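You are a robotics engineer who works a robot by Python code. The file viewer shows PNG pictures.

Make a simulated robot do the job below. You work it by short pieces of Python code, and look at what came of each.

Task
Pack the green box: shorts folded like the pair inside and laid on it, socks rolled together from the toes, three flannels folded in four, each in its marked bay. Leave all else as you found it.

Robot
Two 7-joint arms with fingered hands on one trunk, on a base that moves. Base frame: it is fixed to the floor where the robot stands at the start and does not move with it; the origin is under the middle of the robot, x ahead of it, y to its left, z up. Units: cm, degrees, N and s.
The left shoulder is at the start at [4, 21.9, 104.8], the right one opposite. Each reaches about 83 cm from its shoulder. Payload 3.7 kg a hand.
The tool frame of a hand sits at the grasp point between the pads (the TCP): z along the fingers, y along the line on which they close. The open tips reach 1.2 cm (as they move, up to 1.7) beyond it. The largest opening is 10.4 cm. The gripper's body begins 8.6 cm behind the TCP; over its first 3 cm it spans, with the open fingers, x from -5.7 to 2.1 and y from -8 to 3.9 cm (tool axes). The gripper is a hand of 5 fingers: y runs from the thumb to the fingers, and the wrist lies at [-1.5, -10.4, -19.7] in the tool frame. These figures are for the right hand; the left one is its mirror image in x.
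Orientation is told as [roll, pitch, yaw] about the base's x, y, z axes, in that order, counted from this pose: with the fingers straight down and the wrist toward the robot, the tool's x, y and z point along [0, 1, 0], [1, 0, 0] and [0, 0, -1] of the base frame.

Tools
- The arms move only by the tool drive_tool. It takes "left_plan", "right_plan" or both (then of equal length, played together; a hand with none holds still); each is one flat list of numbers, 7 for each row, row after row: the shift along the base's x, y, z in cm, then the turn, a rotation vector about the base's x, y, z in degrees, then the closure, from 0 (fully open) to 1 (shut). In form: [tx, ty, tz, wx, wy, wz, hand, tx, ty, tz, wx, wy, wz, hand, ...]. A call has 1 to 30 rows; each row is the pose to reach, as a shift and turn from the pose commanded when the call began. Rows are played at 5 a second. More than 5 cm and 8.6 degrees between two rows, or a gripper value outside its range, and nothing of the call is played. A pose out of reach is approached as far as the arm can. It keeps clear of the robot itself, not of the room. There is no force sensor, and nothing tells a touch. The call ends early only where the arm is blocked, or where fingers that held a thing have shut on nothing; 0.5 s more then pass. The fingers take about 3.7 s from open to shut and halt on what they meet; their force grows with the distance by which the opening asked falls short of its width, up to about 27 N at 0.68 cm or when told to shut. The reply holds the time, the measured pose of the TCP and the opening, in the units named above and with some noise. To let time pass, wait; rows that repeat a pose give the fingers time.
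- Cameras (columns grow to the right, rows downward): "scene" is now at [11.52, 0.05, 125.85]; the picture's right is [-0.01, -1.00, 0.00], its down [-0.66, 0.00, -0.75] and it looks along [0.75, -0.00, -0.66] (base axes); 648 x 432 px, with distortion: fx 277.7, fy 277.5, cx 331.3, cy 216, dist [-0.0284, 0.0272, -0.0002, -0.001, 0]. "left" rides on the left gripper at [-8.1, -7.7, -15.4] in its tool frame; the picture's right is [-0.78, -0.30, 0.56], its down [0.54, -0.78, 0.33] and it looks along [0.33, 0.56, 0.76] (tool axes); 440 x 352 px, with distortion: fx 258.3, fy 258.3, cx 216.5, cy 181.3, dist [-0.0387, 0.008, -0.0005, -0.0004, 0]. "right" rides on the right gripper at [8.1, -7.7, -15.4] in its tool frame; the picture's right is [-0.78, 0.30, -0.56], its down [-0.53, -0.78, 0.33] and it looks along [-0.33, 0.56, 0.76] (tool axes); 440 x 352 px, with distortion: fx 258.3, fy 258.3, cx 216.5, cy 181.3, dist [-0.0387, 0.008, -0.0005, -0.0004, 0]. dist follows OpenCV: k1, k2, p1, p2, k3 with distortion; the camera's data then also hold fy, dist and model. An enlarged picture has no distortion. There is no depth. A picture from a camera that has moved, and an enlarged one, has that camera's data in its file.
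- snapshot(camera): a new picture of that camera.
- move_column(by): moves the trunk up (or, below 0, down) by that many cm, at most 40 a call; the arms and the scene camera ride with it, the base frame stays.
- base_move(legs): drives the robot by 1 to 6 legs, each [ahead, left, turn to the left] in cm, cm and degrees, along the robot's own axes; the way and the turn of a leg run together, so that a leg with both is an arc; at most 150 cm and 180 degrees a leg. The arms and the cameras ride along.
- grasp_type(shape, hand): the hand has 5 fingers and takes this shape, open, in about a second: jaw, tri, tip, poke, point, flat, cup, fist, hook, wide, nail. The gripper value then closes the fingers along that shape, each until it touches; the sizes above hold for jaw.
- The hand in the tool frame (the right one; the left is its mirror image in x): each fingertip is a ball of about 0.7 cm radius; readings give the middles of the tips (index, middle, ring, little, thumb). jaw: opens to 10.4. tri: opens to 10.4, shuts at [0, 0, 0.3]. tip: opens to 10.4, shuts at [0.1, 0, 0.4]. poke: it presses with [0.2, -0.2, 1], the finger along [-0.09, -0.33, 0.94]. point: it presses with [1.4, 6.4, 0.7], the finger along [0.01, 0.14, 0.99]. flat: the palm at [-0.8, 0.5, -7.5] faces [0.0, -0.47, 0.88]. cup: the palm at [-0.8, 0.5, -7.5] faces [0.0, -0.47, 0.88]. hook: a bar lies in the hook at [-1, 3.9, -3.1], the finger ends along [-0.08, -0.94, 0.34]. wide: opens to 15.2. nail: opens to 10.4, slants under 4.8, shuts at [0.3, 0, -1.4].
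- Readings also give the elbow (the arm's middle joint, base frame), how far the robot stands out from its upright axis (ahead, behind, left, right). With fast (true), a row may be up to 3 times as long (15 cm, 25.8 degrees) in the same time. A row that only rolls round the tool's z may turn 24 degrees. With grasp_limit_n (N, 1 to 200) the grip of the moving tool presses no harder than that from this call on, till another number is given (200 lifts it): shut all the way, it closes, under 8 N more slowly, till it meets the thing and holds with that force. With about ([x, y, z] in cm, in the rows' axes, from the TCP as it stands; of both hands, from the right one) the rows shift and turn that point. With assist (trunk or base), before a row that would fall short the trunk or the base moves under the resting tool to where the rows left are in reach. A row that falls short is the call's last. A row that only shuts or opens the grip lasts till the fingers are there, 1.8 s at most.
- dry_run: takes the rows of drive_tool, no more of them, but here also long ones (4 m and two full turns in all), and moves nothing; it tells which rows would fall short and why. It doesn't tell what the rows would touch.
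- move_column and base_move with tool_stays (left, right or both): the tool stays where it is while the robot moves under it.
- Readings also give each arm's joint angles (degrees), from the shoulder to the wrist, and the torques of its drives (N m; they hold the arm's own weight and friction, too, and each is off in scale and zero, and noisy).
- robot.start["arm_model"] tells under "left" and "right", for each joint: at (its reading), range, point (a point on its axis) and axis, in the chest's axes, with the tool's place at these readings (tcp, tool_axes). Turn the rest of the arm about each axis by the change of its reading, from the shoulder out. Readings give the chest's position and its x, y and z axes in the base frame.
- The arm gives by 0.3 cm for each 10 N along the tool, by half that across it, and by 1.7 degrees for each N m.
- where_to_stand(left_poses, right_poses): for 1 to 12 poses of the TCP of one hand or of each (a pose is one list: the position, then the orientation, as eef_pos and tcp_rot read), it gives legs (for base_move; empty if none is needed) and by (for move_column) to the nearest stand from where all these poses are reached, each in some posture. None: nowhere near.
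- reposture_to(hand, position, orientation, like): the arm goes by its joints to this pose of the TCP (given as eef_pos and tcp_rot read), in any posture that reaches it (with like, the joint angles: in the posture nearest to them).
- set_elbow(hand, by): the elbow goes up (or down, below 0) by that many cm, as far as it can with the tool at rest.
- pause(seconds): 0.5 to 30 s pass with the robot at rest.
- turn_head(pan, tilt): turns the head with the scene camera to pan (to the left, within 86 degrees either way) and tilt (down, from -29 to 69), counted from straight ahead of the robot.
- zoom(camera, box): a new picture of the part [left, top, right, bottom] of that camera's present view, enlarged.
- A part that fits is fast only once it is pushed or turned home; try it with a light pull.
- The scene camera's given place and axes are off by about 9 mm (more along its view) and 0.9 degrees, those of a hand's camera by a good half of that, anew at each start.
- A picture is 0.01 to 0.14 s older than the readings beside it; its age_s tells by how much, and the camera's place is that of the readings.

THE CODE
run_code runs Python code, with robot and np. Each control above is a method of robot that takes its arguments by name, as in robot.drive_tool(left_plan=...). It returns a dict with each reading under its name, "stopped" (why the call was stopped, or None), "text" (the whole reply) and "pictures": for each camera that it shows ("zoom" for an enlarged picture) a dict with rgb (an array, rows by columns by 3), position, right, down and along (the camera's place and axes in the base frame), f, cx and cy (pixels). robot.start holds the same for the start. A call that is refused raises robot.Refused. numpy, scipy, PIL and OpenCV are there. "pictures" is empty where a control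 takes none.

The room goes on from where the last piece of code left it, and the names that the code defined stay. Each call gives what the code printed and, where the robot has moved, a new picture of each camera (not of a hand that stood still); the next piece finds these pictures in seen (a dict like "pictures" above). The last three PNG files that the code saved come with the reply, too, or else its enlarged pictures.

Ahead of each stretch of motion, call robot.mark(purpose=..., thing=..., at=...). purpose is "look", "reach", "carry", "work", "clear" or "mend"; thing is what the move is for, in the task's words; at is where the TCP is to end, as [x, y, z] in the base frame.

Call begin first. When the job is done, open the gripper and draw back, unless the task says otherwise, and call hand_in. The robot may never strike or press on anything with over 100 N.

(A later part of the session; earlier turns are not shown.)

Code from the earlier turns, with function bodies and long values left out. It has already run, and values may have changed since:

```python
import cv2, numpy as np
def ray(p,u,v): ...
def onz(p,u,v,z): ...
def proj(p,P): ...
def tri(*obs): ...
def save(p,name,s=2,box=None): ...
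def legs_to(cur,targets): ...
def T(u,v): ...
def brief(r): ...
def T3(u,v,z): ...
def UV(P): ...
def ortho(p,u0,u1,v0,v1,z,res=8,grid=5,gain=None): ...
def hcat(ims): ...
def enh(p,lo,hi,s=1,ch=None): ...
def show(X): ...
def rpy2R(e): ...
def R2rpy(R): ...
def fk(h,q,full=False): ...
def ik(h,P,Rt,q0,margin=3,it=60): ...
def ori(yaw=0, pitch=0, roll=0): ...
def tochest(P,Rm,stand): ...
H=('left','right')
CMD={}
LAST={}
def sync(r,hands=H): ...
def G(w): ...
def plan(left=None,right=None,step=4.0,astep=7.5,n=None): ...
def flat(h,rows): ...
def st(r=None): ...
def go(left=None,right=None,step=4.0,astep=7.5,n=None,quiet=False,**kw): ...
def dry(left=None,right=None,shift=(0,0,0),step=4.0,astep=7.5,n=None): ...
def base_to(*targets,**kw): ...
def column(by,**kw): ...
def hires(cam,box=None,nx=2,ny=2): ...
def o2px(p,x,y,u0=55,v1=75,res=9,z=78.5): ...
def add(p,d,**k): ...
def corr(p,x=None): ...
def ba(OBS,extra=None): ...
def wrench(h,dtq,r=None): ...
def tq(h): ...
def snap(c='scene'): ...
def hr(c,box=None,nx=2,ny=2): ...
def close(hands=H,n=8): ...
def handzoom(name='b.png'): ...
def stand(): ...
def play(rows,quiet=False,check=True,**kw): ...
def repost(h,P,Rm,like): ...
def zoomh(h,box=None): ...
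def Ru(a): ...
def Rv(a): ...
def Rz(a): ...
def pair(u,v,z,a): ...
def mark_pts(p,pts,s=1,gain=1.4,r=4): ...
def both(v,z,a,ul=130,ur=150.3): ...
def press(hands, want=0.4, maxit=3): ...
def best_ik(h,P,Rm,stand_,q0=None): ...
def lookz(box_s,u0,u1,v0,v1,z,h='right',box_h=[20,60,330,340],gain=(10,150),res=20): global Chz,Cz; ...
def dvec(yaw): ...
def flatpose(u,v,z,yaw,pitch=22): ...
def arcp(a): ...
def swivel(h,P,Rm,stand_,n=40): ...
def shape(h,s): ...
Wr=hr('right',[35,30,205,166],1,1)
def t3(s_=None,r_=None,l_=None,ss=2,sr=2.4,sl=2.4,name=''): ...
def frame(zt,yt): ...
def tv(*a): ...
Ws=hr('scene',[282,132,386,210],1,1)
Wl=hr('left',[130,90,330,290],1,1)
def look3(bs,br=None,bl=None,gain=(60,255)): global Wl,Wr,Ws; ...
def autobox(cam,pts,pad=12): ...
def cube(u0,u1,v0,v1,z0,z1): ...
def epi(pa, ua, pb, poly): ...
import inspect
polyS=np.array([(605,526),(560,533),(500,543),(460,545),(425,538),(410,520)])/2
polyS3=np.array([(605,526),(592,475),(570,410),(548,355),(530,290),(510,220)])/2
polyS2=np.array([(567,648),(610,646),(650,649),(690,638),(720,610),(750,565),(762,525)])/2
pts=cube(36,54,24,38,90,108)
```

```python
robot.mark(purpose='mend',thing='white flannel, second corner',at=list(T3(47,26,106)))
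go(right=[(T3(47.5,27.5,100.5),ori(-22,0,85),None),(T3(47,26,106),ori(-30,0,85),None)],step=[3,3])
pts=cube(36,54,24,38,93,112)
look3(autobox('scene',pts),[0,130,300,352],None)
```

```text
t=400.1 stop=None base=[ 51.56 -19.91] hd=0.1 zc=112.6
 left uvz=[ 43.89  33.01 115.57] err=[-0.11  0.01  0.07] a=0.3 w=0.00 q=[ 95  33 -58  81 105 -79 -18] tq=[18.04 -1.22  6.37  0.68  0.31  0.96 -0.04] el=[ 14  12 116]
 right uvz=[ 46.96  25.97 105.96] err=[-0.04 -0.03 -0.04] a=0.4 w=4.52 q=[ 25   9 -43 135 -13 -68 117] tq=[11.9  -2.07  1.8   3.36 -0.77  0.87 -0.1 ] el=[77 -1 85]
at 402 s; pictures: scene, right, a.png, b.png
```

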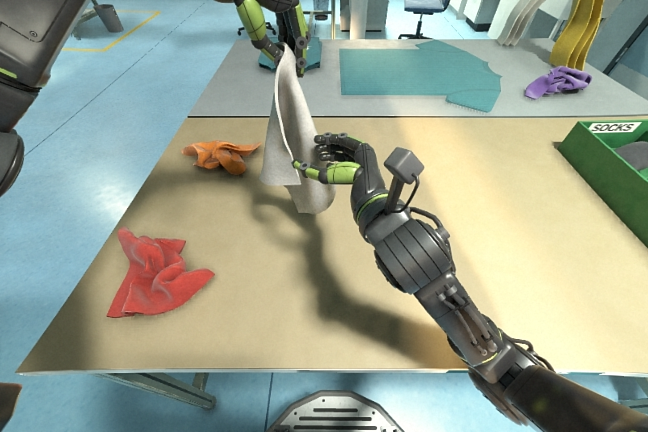

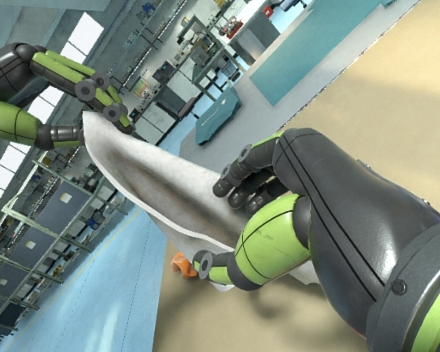

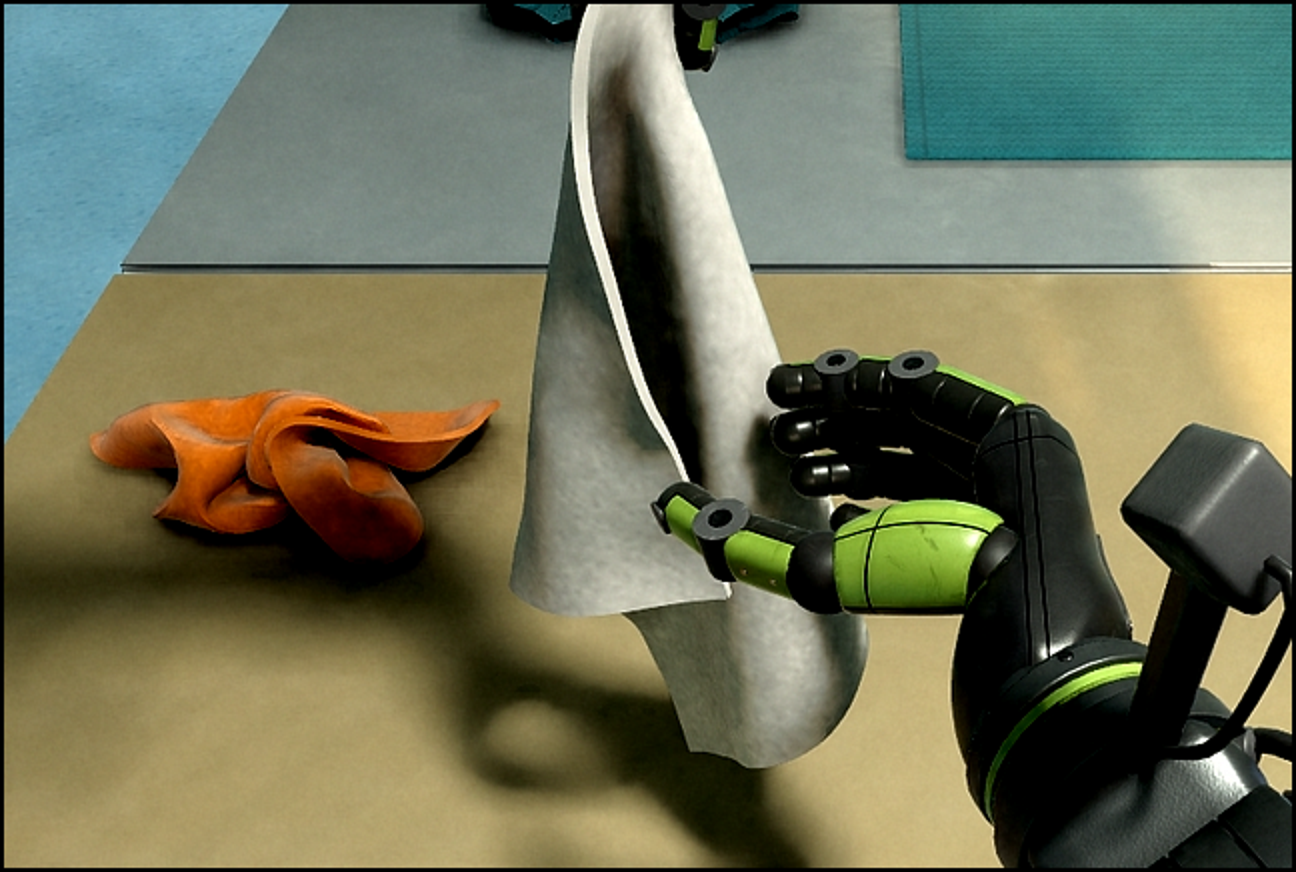

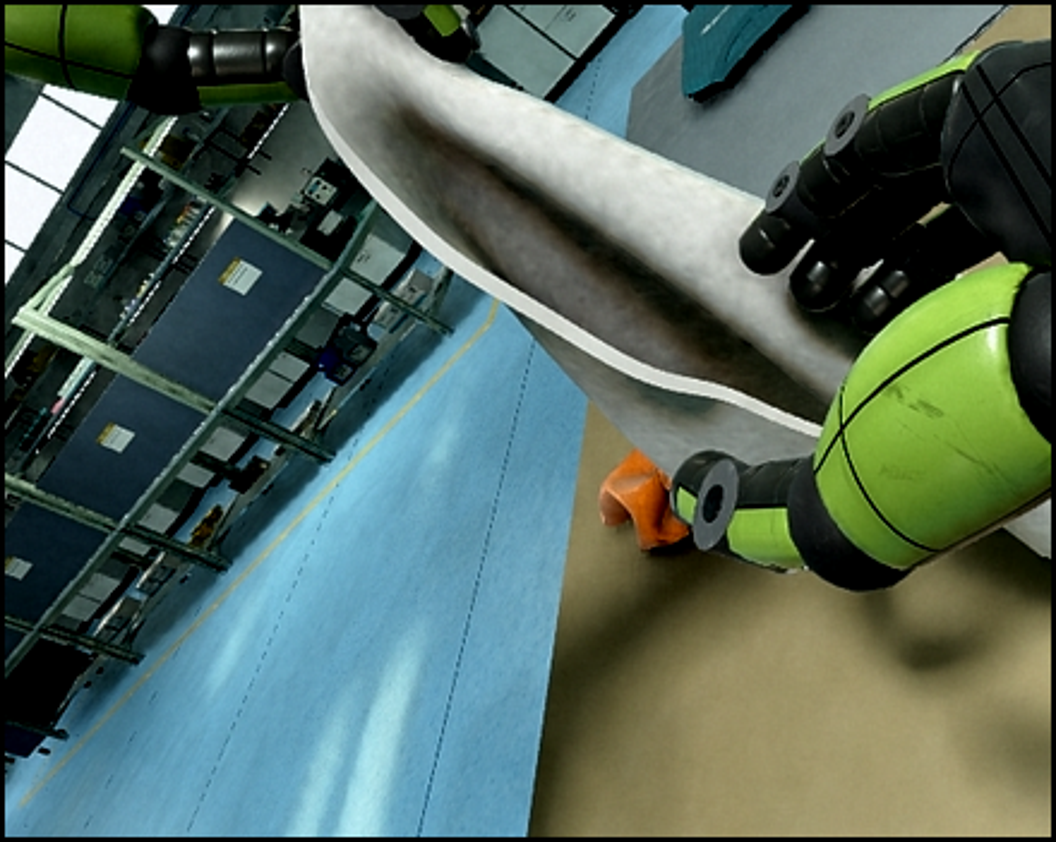

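```python
polyS3=np.array([(729,597),(712,545),(686,480),(668,440),(640,385),(620,320),(597,245),(582,180),(577,100)])/2
for q in [(810,428),(760,408),(700,388),(650,375),(580,338),(500,290),(430,238)]: epi(Wr,np.array(q)/2.4,Ws,polyS3)
def tips(h,P=None,R=None,w=None):
    P=np.array(LAST[h+'_eef_pos']) if P is None else P;R=CMD[h][1] if R is None else R
    w=LAST[h+'_gripper_width'] if w is None else w
    s=1 if h=='right' else -1;y=0.7+w/2
    loc=np.array([[.6*s,y,.5],[-1.1*s,y,.5],[-2.75*s,y,.1],[-4.25*s,y,-1.5],[0,-y-.1,.4]])
    W=P+loc@R.T
    return np.array([np.r_[UV(x),x[2]] for x in W])
print(tips('right'))
dry([(None,None,None),(T3(44,33,122),None,None)],[(T3(41,27.8,106),None,None),(T3(41.6,28.3,105),ori(-22,0,85),None)])
```

```text
[ 45.28  28.18 101.86] 0.0
[ 44.93  28.19 103.37] 0.0
[ 44.53  28.05 105.12] 0.0
[ 44.21  27.82 106.48] 0.0
[ 43.57  28.43 108.22] 0.0
[ 43.12  28.94 110.37] 0.01
[ 42.67  29.8  112.3 ] 0.0
[[ 47.97  28.81 106.51]
 [ 48.1   28.73 104.82]
 [ 48.57  28.46 103.21]
 [ 50.06  27.6  101.86]
 [ 45.09  23.52 105.93]]
4 rows: every row is in reach
left fingertips at the last pose, as now bent (base frame): [[98.7, 20.7, 121.8], [97.6, 22.5, 121.9], [96.9, 24.0, 122.0], [96.6, 25.3, 123.3], [97.5, 21.0, 122.1]]
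right fingertips at the last pose, as now bent (base frame): [[95.3, 19.7, 105.6], [95.4, 19.6, 103.9], [95.9, 19.4, 102.3], [97.1, 18.9, 100.8], [92.4, 14.4, 105.0]]
at 404 s; pictures: scene
```

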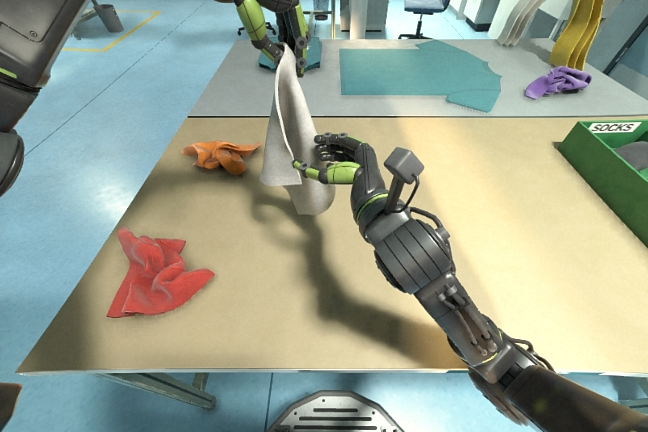

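```python
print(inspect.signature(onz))
print(UV(onz(Ws,729/2,597/2,96.9)))
look3(autobox('scene',pts),None,[200,150,440,352])
for n,P in dict(a=(44.2,29.3,105),b=(44.3,28,105.5),B=(45,29.85,96.9)).items(): print(n,proj(Wl,[T3(*P)])*2.4,proj(Ws,[T3(*P)])*2)
```

```text
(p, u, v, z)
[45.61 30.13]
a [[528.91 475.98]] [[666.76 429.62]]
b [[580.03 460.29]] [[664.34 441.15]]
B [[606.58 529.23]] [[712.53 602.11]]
at 405 s; pictures: a.png, c.png
```

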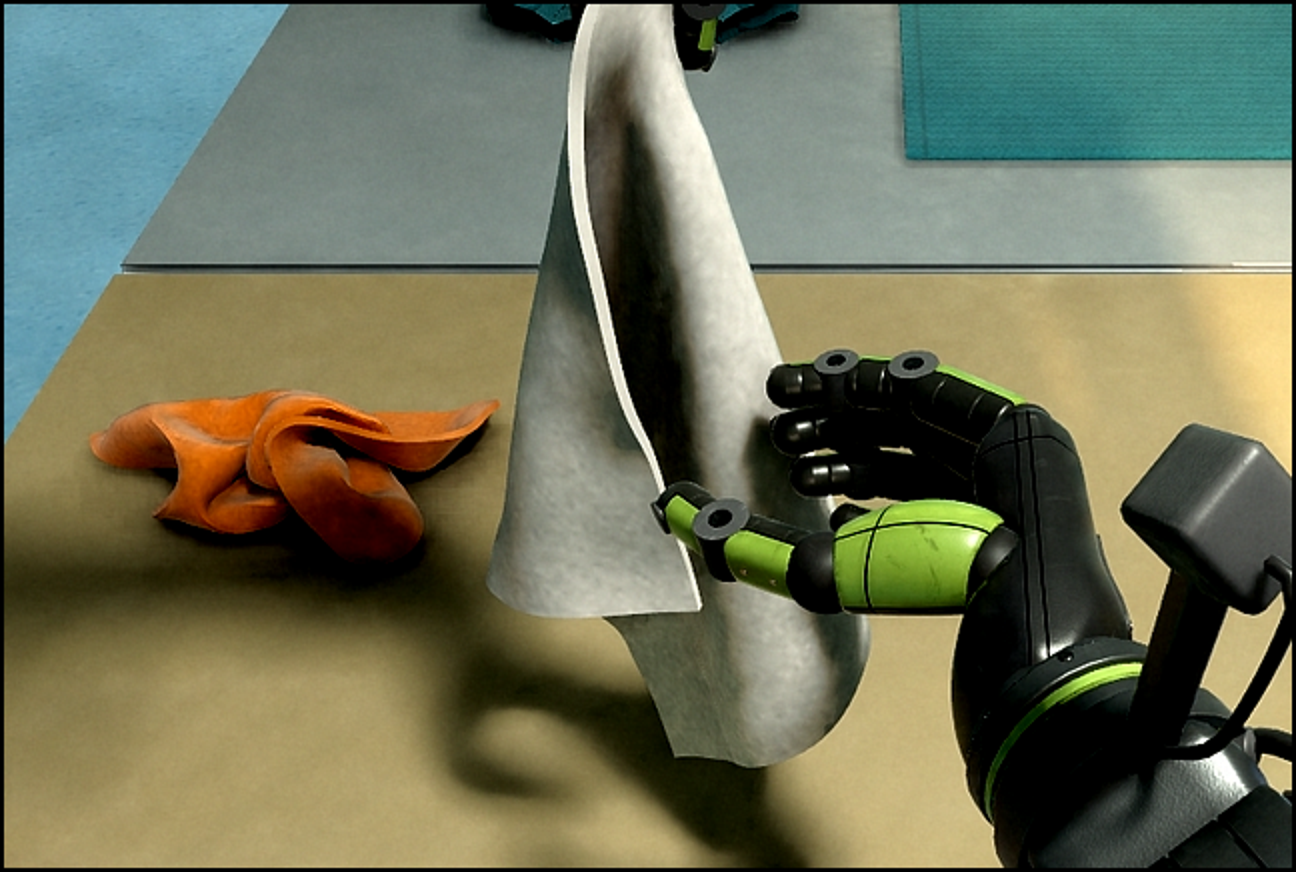

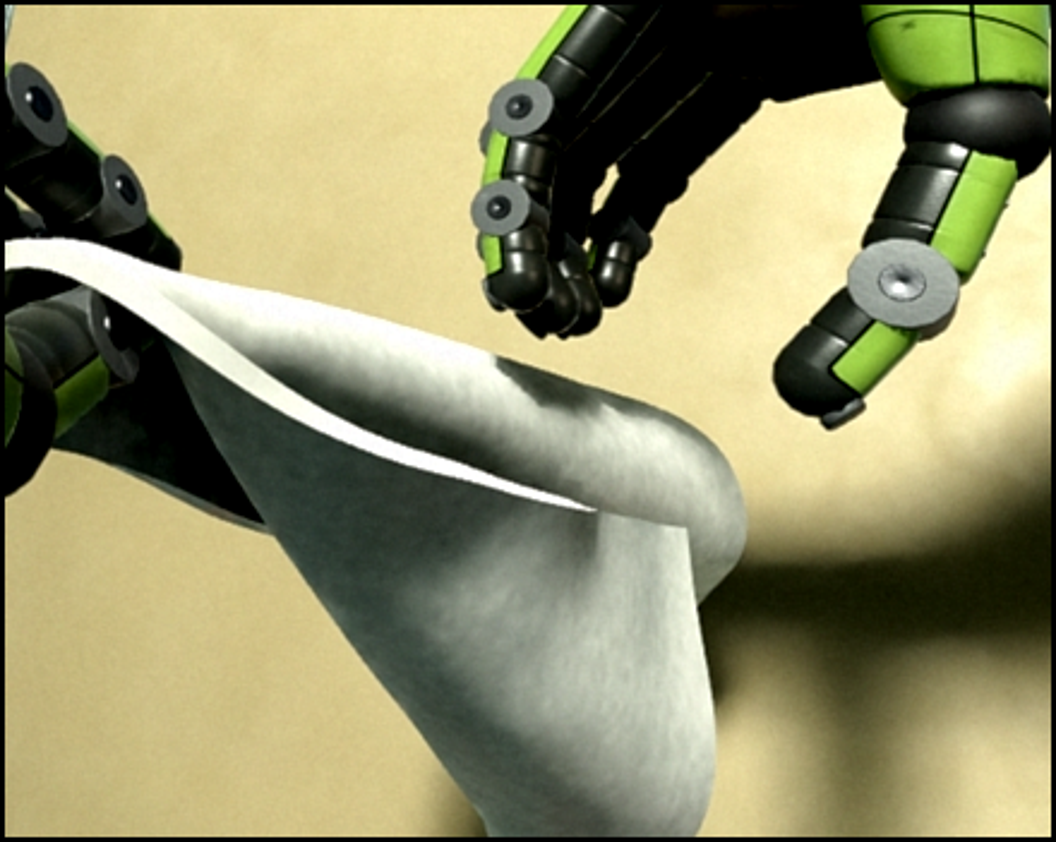

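```python
t3((701,610),None,(686,528),name='B then')
import time;time.sleep(2)
look3(autobox('scene',pts),[0,130,300,352],[200,150,440,352])
```

```text
B then [44.72 27.57 98.49] [0.2, 0.2]
at 405 s; pictures: a.png, b.png, c.png
```

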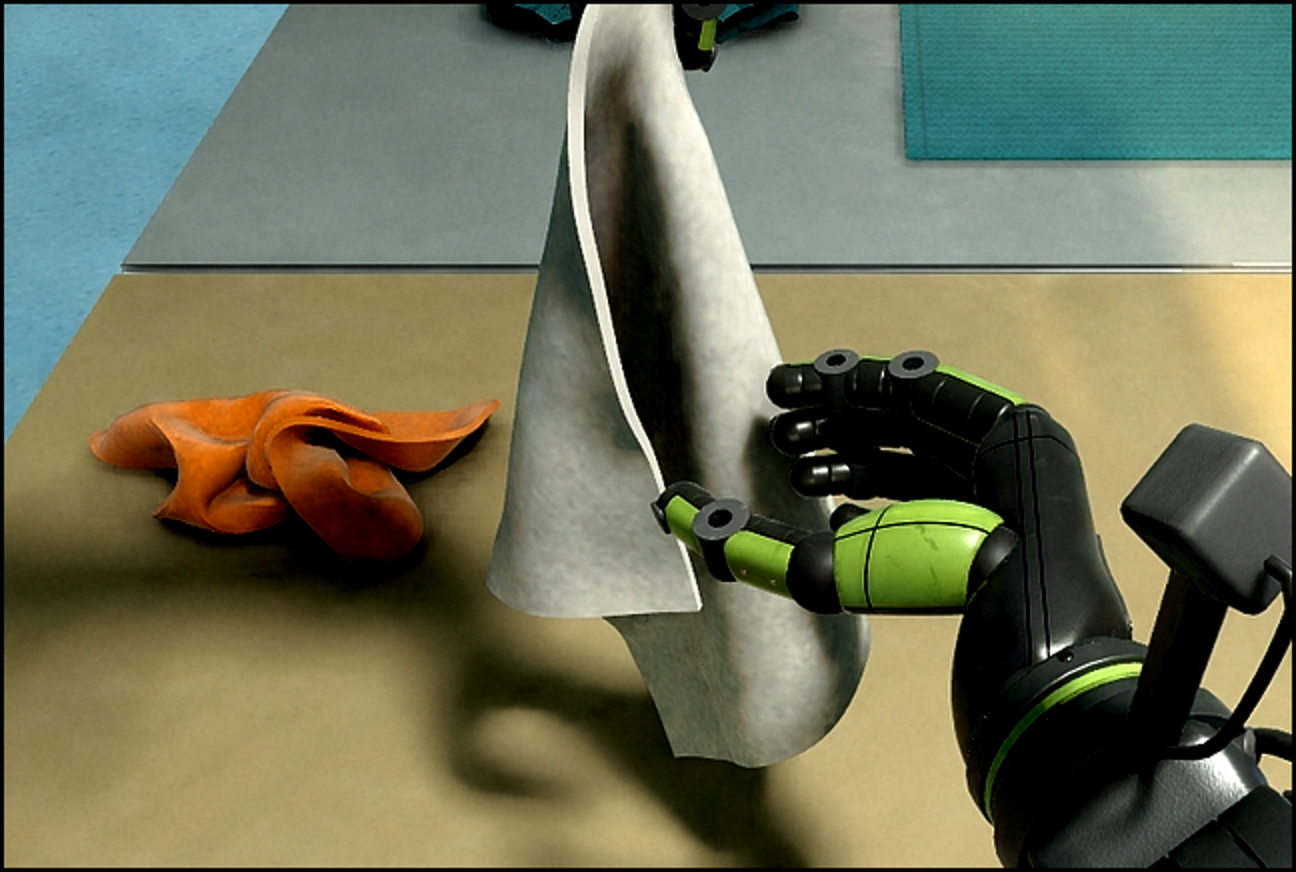

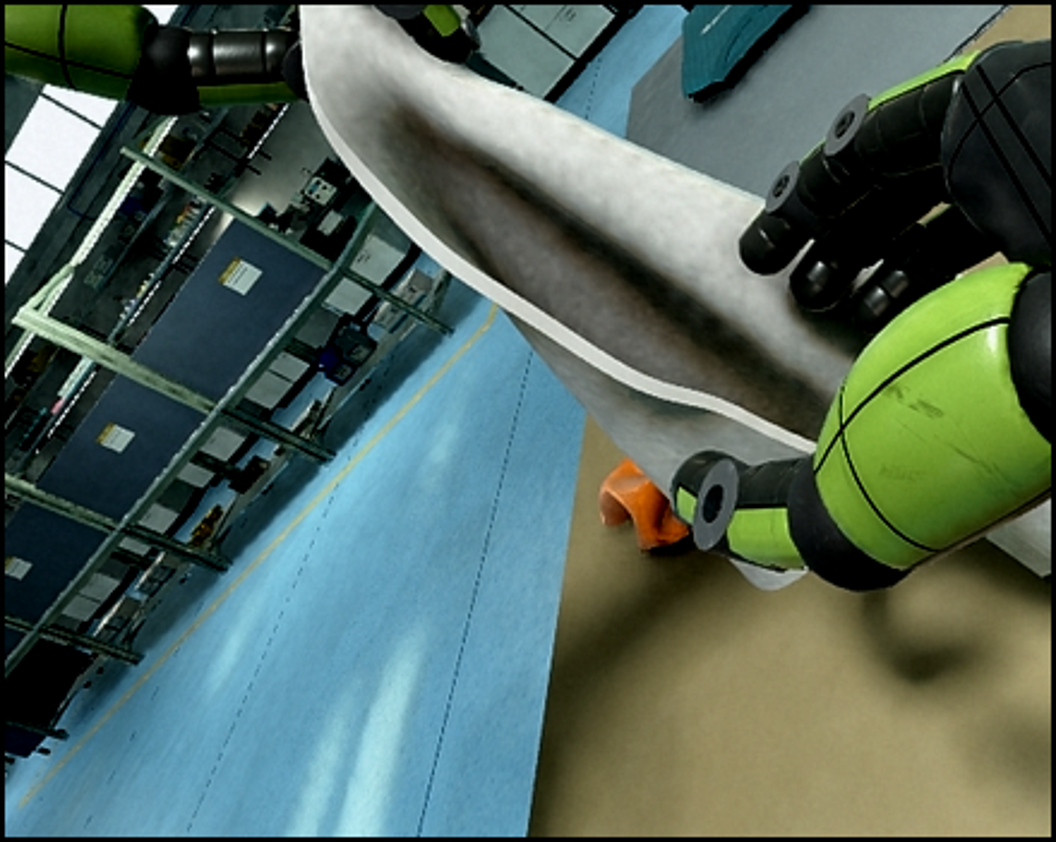

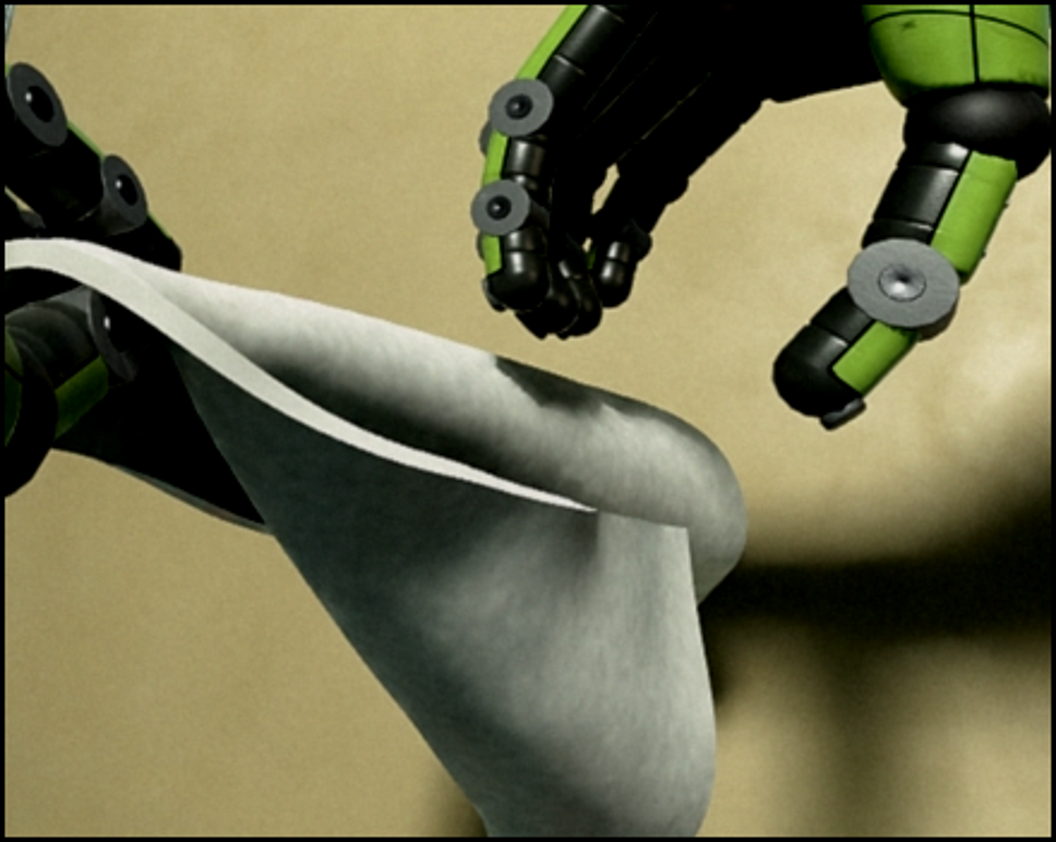

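```python
tp=tips('right');PP=[T3(*x) for x in tp]
print(proj(Wl,PP)*2.4,proj(Ws,PP)*2,proj(Wr,PP)*2.4)
t3((786,385),(765,250),(520,282),name='index')
polyS3=np.array([(701,610),(688,555),(662,490),(650,450),(628,400),(612,350),(597,285),(580,210),(575,120)])/2
print('left-scene')
for q in [(660,523),(597,512),(520,492),(440,467),(360,440),(280,395)]: epi(Wl,np.array(q)/2.4,Ws,polyS3)
polyL=np.array([(686,528),(660,523),(597,512),(520,492),(440,467),(360,440),(280,395)])/2.4
print('right-left')
for q in [(810,447),(760,422),(700,398),(640,380),(570,337),(500,293)]: epi(Wr,np.array(q)/2.4,Wl,polyL)
```

```text
[[510.42 296.14]
 [537.85 317.84]
 [568.06 323.04]
 [610.29 285.69]
 [803.92 393.9 ]] [[779.35 399.34]
 [785.53 445.09]
 [801.32 490.14]
 [846.29 538.88]
 [674.81 521.76]] [[752.32 257.49]
 [805.65 293.47]
 [865.14 322.89]
 [954.16 338.25]
 [689.1  509.51]]
index [ 48.27  28.64 106.75] [0.34, 0.25, 0.18]
left-scene
[44.8  28.17 98.06] 0.0
[ 44.09  28.68 102.09] 0.0
[ 43.05  28.62 107.77] 0.0
[ 42.69  29.01 110.87] 0.0
[ 42.54  29.48 113.15] 0.0
[ 42.71  29.97 114.85] 0.11
right-left
[ 44.37  28.76 100.84] 0.0
[ 44.09  28.87 102.51] 0.0
[ 43.72  28.82 104.39] 0.0
[ 43.34  28.6  106.13] 0.0
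[ 43.08  28.9  108.23] 0.0
[ 42.86  29.19 110.25] 0.0
at 405 s; pictures: none, as the robot has not moved
```

```python
robot.mark(purpose='reach',thing='white flannel, second corner',at=list(T3(42.3,27.6,105)))
go(left=[None,None,(T3(44,33,121),None,None)],right=[(T3(45,27.6,106.5),None,None),(T3(41.2,27.7,106.5),None,None),(T3(42.2,27.6,105.0),ori(-24,0,85),None)],step=[2.5,1.5,1.5])
pts=cube(36,54,24,38,98,114)
look3(autobox('scene',pts),[60,130,330,330],[200,150,440,352])
```

```text
STOPPED stopped in row 3 (right hand): the arm was blocked; the commanded pose is now the measured one ["left joints allow a turn about the tool's z of: [60.0, -180.0]", "right joints allow a turn about the tool's z of: [50.0, -330.0]", 'stopped in row 3 (right hand): the arm was blocked; the commanded pose is now the measured one']
t=405.6 stop=stopped in row 3 (right hand): the arm was blocked; the commanded pose is now the measured one base=[ 51.56 -19.91] hd=0.1 zc=112.6
 left uvz=[ 43.88  32.99 115.57] err=[-0.12 -0.01 -5.43] a=0.3 w=0.00 q=[ 95  33 -58  81 105 -79 -18] tq=[18.13 -0.9   6.23  0.49  0.3   0.94 -0.04] el=[ 14  12 116]
 right uvz=[ 46.1   26.59 106.24] err=[ 3.9  -1.01  1.24] a=5.8 w=4.52 q=[ 28  10 -45 133 -14 -69 119] tq=[10.83 -2.01  1.99  3.4  -0.78  0.89 -0.11] el=[77  0 85]
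Traceback (most recent call last):
  File "code115", line 2, in <module>
    go(left=[None,None,(T3(44,33,121),None,None)],right=[(T3(45,27.6,106.5),None,None),(T3(41.2,27.7,106.5),None,None),(T3(42.2,27.6,105.0),ori(-24,0,85),None)],step=[2.5,1.5,1.5])
    ~~^^^^^^^^^^^^^^^^^^^^^^^^^^^^^^^^^^^^^^^^^^^^^^^^^^^^^^^^^^^^^^^^^^^^^^^^^^^^^^^^^^^^^^^^^^^^^^^^^^^^^^^^^^^^^^^^^^^^^^^^^^^^^^^^^^^^^^^^^^^^^^^^^^^^^^^^^^^^^^^^^^^^^^^^^^^^^^
  File "code12", line 51, in go
    def go(left=None,right=None,step=4.0,astep=7.5,n=None,quiet=False,**kw): return play(plan(left,right,step,astep,n),quiet,**kw)
                                                                                    ~~~~^^^^^^^^^^^^^^^^^^^^^^^^^^^^^^^^^^^^^^^^^^
  File "code34", line 18, in play
    raise RuntimeError('stopped')
RuntimeError: stopped
at 406 s; pictures: scene, right
```

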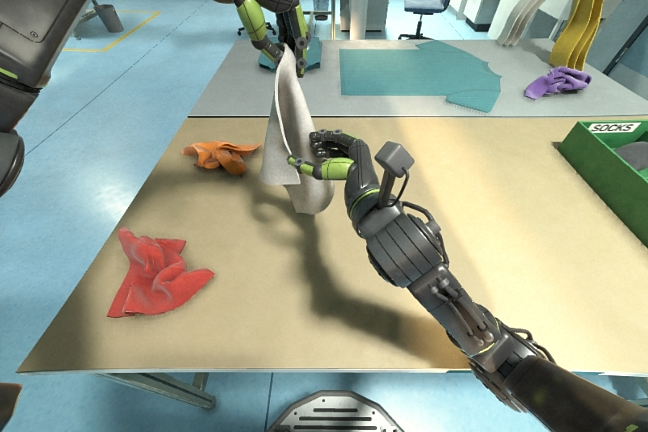

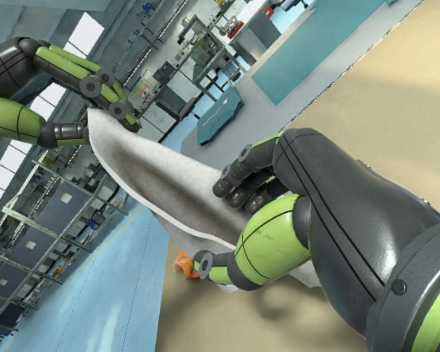

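```python
robot.mark(purpose='mend',thing='right elbow, clear of the table edge',at=list(LAST['right_eef_pos']))
r=robot.set_elbow(hand='right',by=14);print(r['text'][:300]);sync(r);st()
print({h:(UV(CMD[h][0]),CMD[h][0][2],CMD[h][2]) for h in H})
```

```text
time: 407.0
left_eef_pos: [97.07, 21.21, 115.57]
left_tcp_rot: [-0.3, -12.0, 12.5]
left_gripper_width: 0.0
left_shape: jaw
left_fingertips: [[-0.83, 1.23, 0.53], [1.16, 0.58, 0.33], [2.83, 0.21, 0.11], [4.2, 0.45, -1.24], [-0.22, 0.29, -0.07]]
left_joint angles: [94.7, 33.1, -57.6, 80.6, 105.0, -78.
t=407.0 stop=stopped (right hand): the arm was blocked; the commanded pose is now the measured one base=[ 51.55 -19.91] hd=0.1 zc=112.6
 left uvz=[ 43.85  32.98 115.57] err=[0. 0. 0.] a=0.0 w=0.00 q=[ 95  33 -58  81 105 -79 -18] tq=[17.95 -0.64  6.24  0.78  0.32  0.95  0.03] el=[ 14  12 116]
 right uvz=[ 45.97  26.48 106.14] err=[0. 0. 0.] a=0.0 w=4.52 q=[ 28  10 -46 133 -14 -69 120] tq=[10.62 -2.63  2.27  3.03 -0.74  0.76 -0.15] el=[77  1 85]
{'left': (array([43.85, 32.98]), np.float64(115.57), 1.0), 'right': (array([45.97, 26.48]), np.float64(106.14), 0.5673076923076923)}
at 407 s; pictures: scene
```

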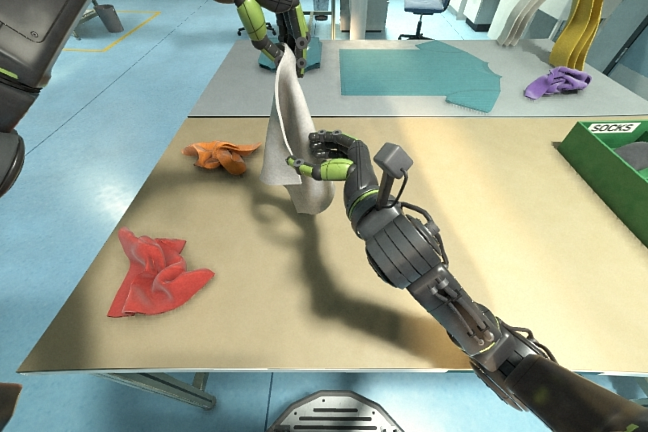

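```python
robot.mark(purpose='mend',thing='right elbow, clear of the table edge',at=list(np.array(LAST['right_eef_pos'])+[0,0,11]))
r=column(11);print(r['stopped'],r['text'].split('time:')[0]);st()
print(LAST['right_elbow'] if 'right_elbow' in LAST else [k for k in LAST])
```

```text
None 
t=409.4 stop=None base=[ 51.56 -19.91] hd=0.1 zc=123.3
 left uvz=[ 43.88  33.03 126.18] err=[0. 0. 0.] a=0.0 w=0.00 q=[ 95  33 -58  81 105 -79 -18] tq=[18.67 -1.5   6.5   0.18  0.42  0.86 -0.01] el=[ 13  12 127]
 right uvz=[ 46.02  26.52 116.83] err=[0. 0. 0.] a=0.0 w=4.52 q=[ 28  10 -46 133 -14 -69 120] tq=[12.   -1.93  2.06  3.72 -0.68  0.79 -0.1 ] el=[77  1 96]
[126.0, -15.42, 96.2]
at 410 s; pictures: scene, right, left
```

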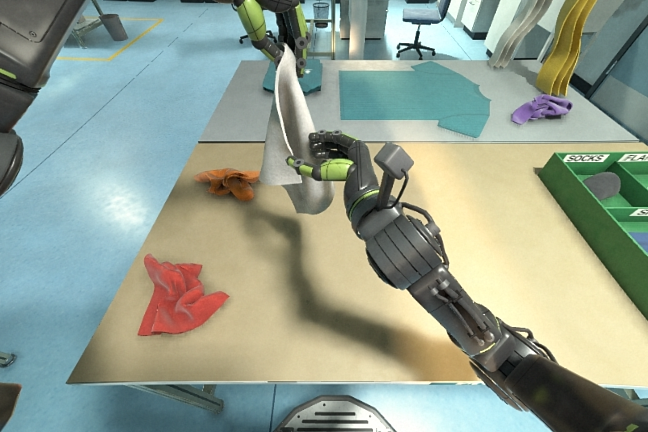

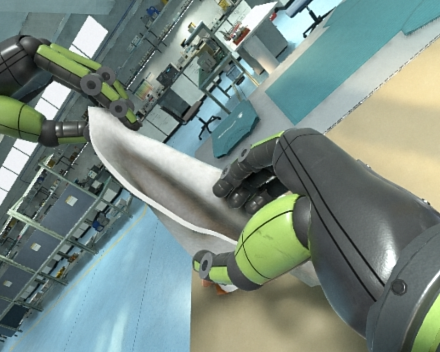

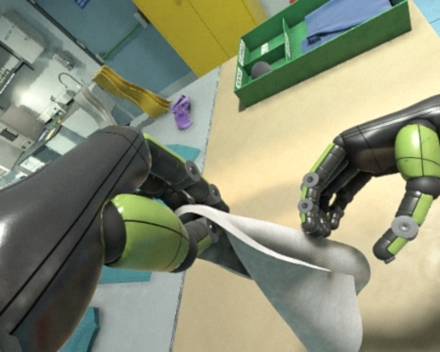

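```python
pts=cube(36,54,24,38,104,123)
look3(autobox('scene',pts),[0,130,300,352],[200,150,440,352])
```

```text
at 411 s; pictures: a.png, b.png, c.png
```

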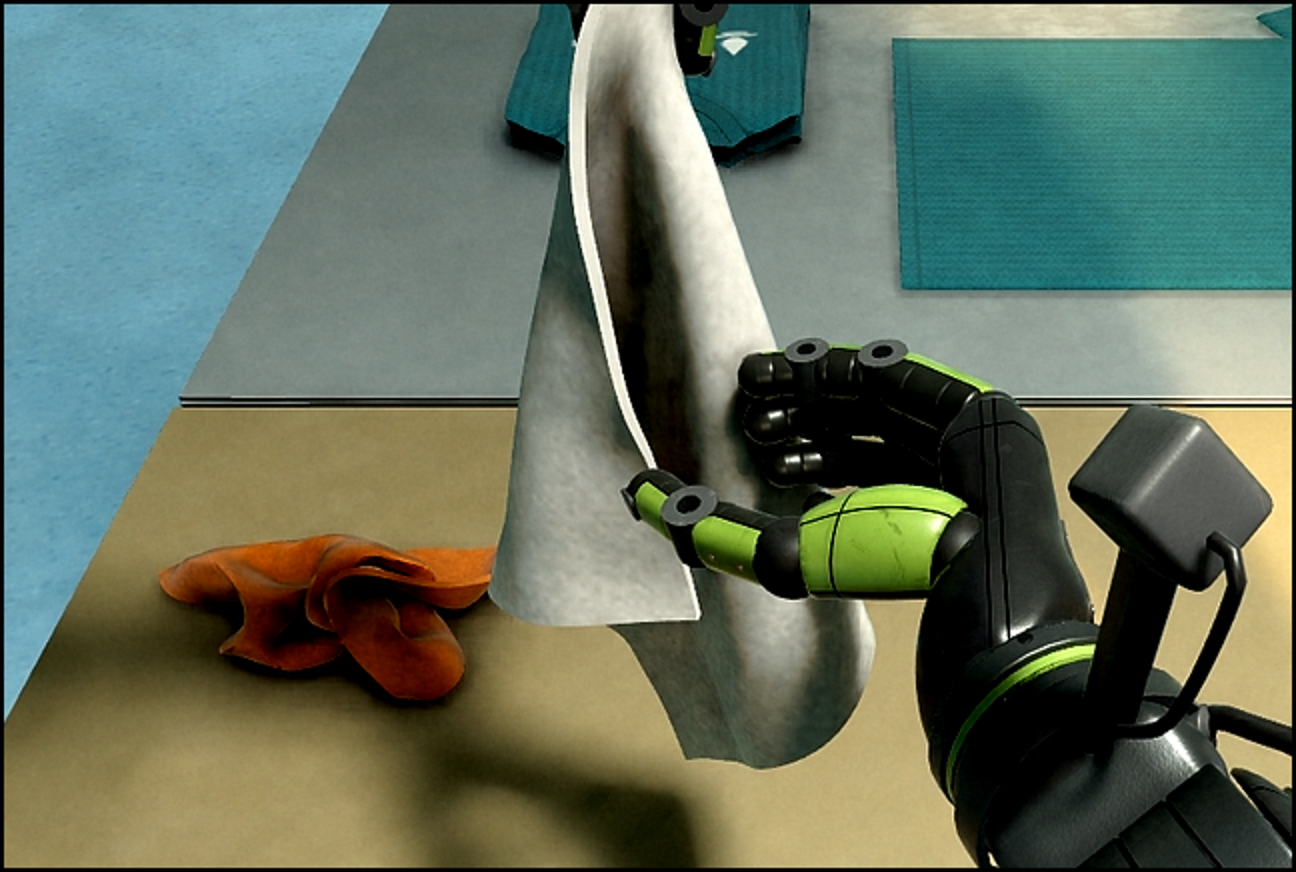

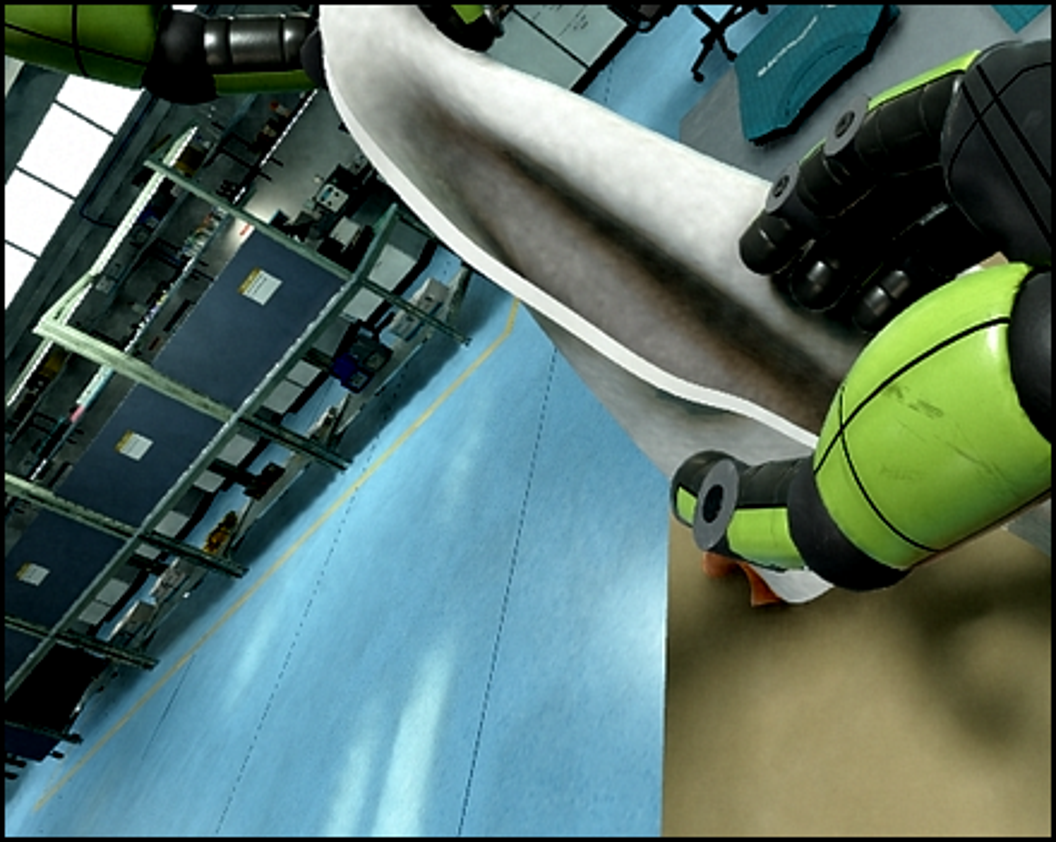

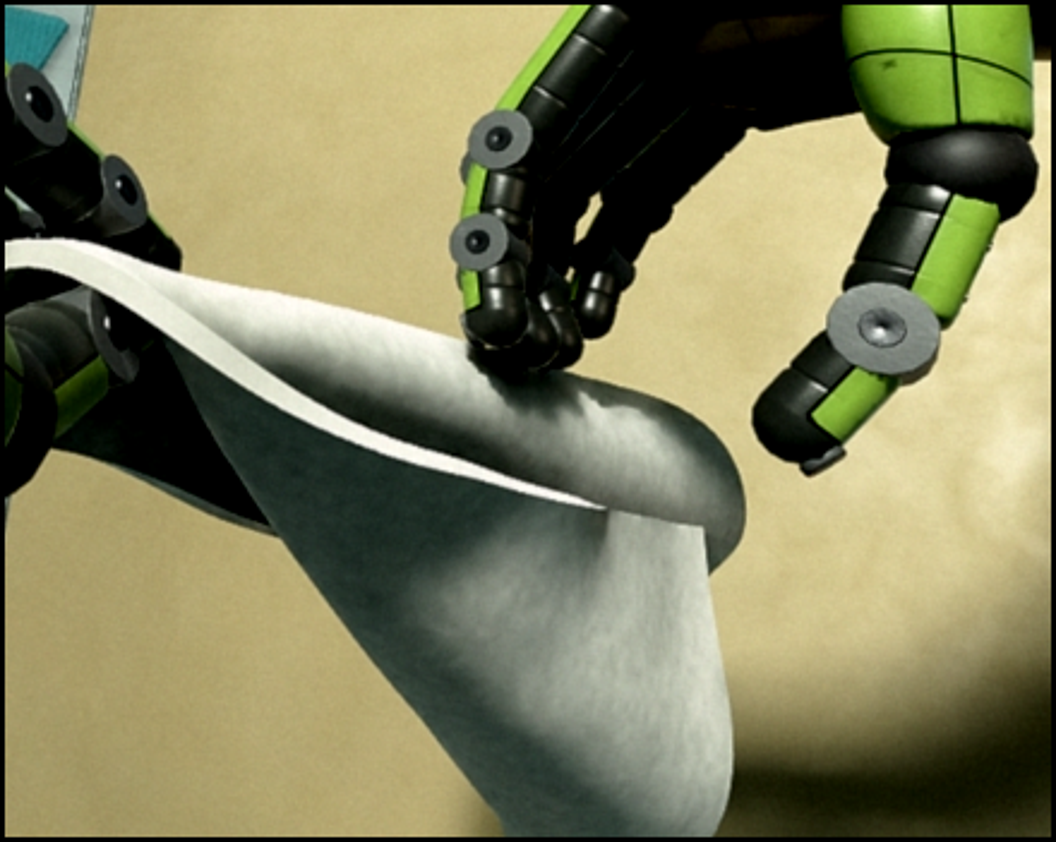

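```python
t3((700,619),None,(703,527),name='B')
robot.mark(purpose='reach',thing='white flannel, second corner',at=list(T3(42.3,27.2,115)))
go(left=[None,None,(T3(43.9,33,130.5),None,None)],right=[(T3(43.5,27.0,117.3),None,None),(T3(41.2,27.5,117.2),None,None),(T3(42.2,27.2,115.0),ori(-24,0,85),None)],step=[1.5,1.5,1.5])
pts=cube(36,54,24,38,108,124)
look3(autobox('scene',pts),[60,130,330,330],[200,150,440,352])
```

```text
B [ 44.72  27.22 109.22] [0.21, 0.21]
t=413.0 stop=None base=[ 51.56 -19.91] hd=0.1 zc=123.4
 left uvz=[ 43.89  33.02 130.62] err=[-0.01  0.02  0.12] a=0.0 w=0.00 q=[100  30 -56  75 106 -83 -18] tq=[18.6  -1.49  5.75  0.11  0.28  0.88 -0.03] el=[ 15  12 129]
 right uvz=[ 42.24  27.2  115.01] err=[0.04 0.   0.01] a=0.2 w=4.52 q=[ 34  13 -53 126 -12 -62 129] tq=[12.81 -1.36  2.71  3.57 -1.04  0.69 -0.04] el=[79  3 98]
at 415 s; pictures: scene, right, left, a.png, b.png, c.png
```

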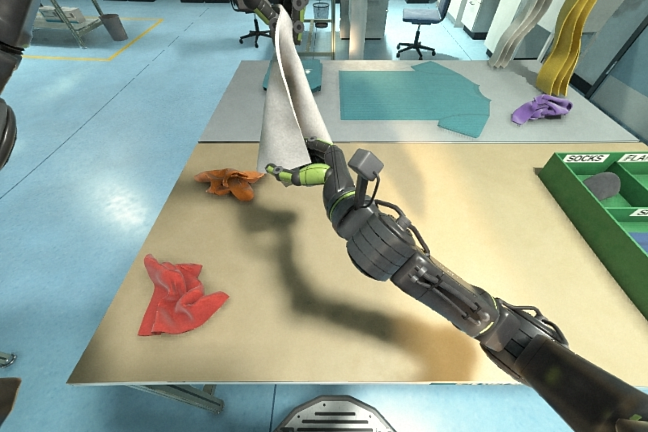

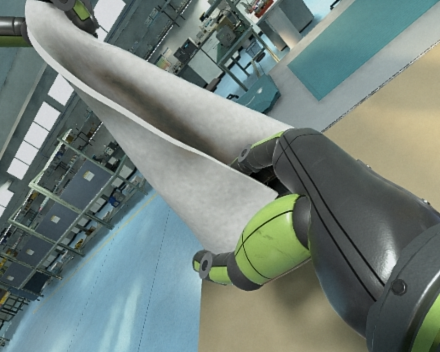

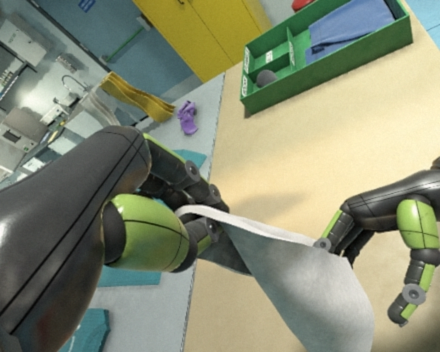

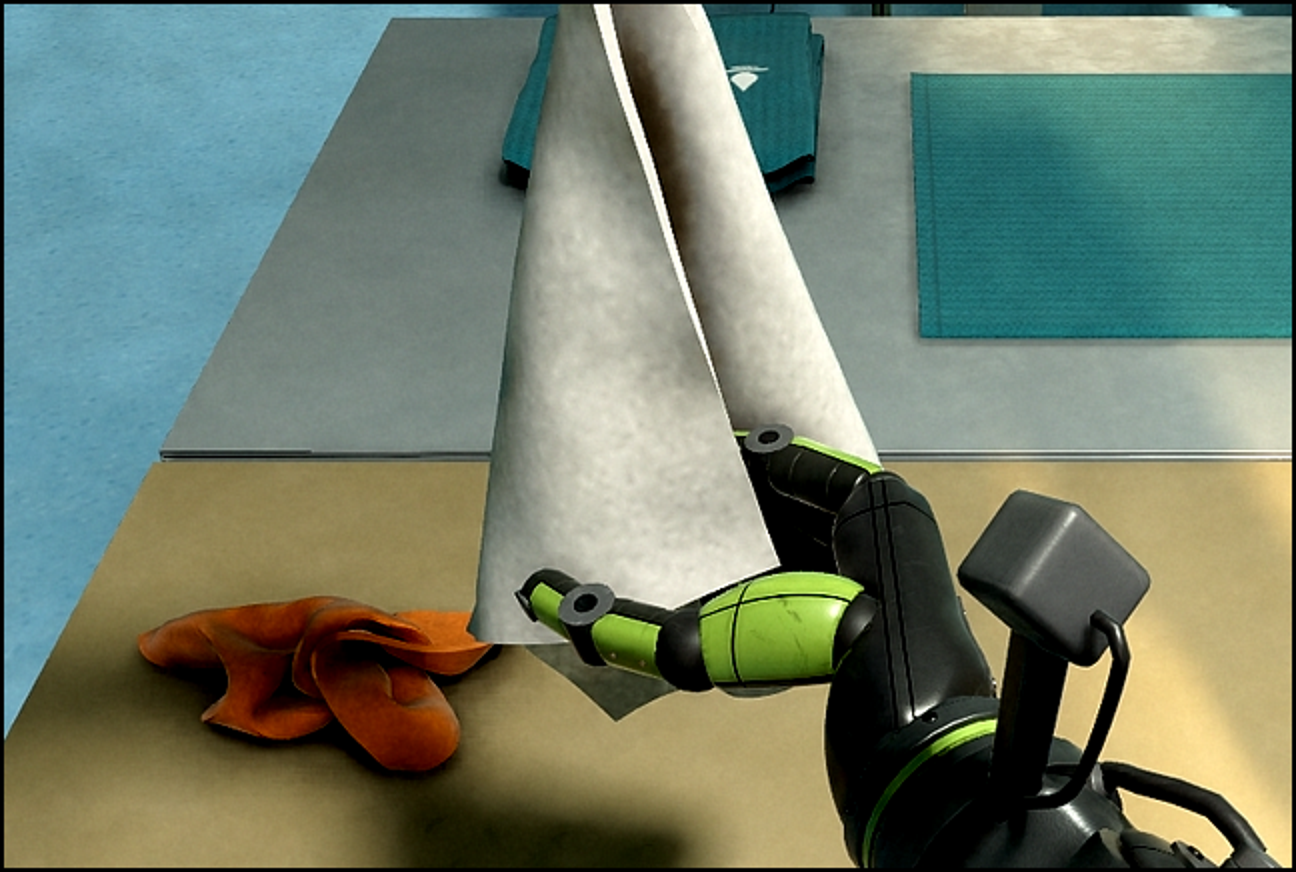

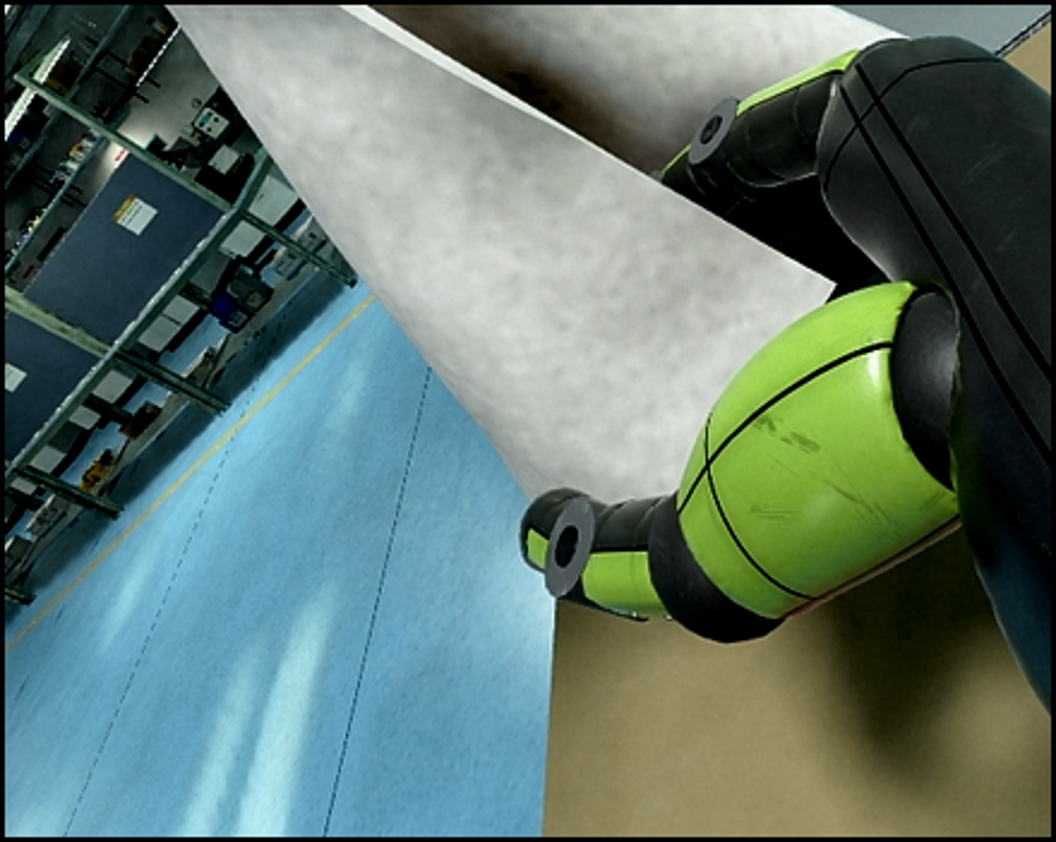

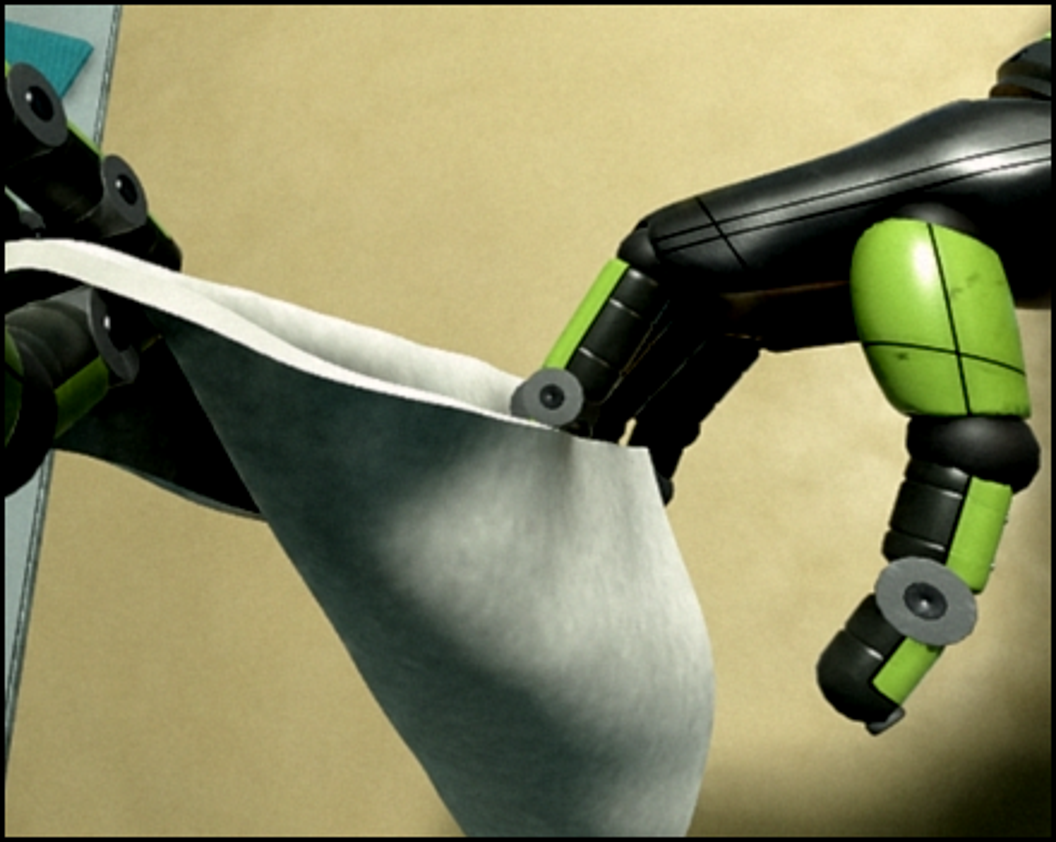

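```python
B=t3((780,566),(836,286),(647,448),name='B')
t3((780,566),(836,286),None);t3(None,(836,286),(647,448));t3((780,566),None,(647,448))
print(tips('right'))
polyL=np.array([(647,448),(662,495),(685,555),(705,620),(714,700)])/2.4
for q in [(740,578),(700,595),(650,607)]: epi(Ws,np.array(q)/2,Wl,polyL)
polyL=np.array([(647,448),(600,441),(540,424),(450,402)])/2.4
for q in [(760,245),(680,198),(580,138)]: epi(Wr,np.array(q)/2.4,Wl,polyL)
```

```text
B [ 47.1   28.24 113.37] [0.43, 0.1, 0.34]
 [ 47.61  26.81 114.6 ] [0.13, 0.13]
 [ 46.89  28.22 113.24] [0.11, 0.11]
 [ 47.14  28.29 113.33] [0.38, 0.38]
[[ 42.94  30.13 115.56]
 [ 43.07  30.07 113.87]
 [ 43.57  29.85 112.26]
 [ 45.14  29.15 110.91]
 [ 40.63  24.57 114.98]]
[ 46.21  28.06 113.28] 0.0
[ 44.89  27.94 112.68] 0.0
[ 43.27  27.74 112.35] 0.01
[ 46.48  28.59 114.89] 0.0
[ 46.09  28.76 116.69] 0.0
[ 45.66  28.93 118.85] 0.0
at 415 s; pictures: none, as the robot has not moved
```

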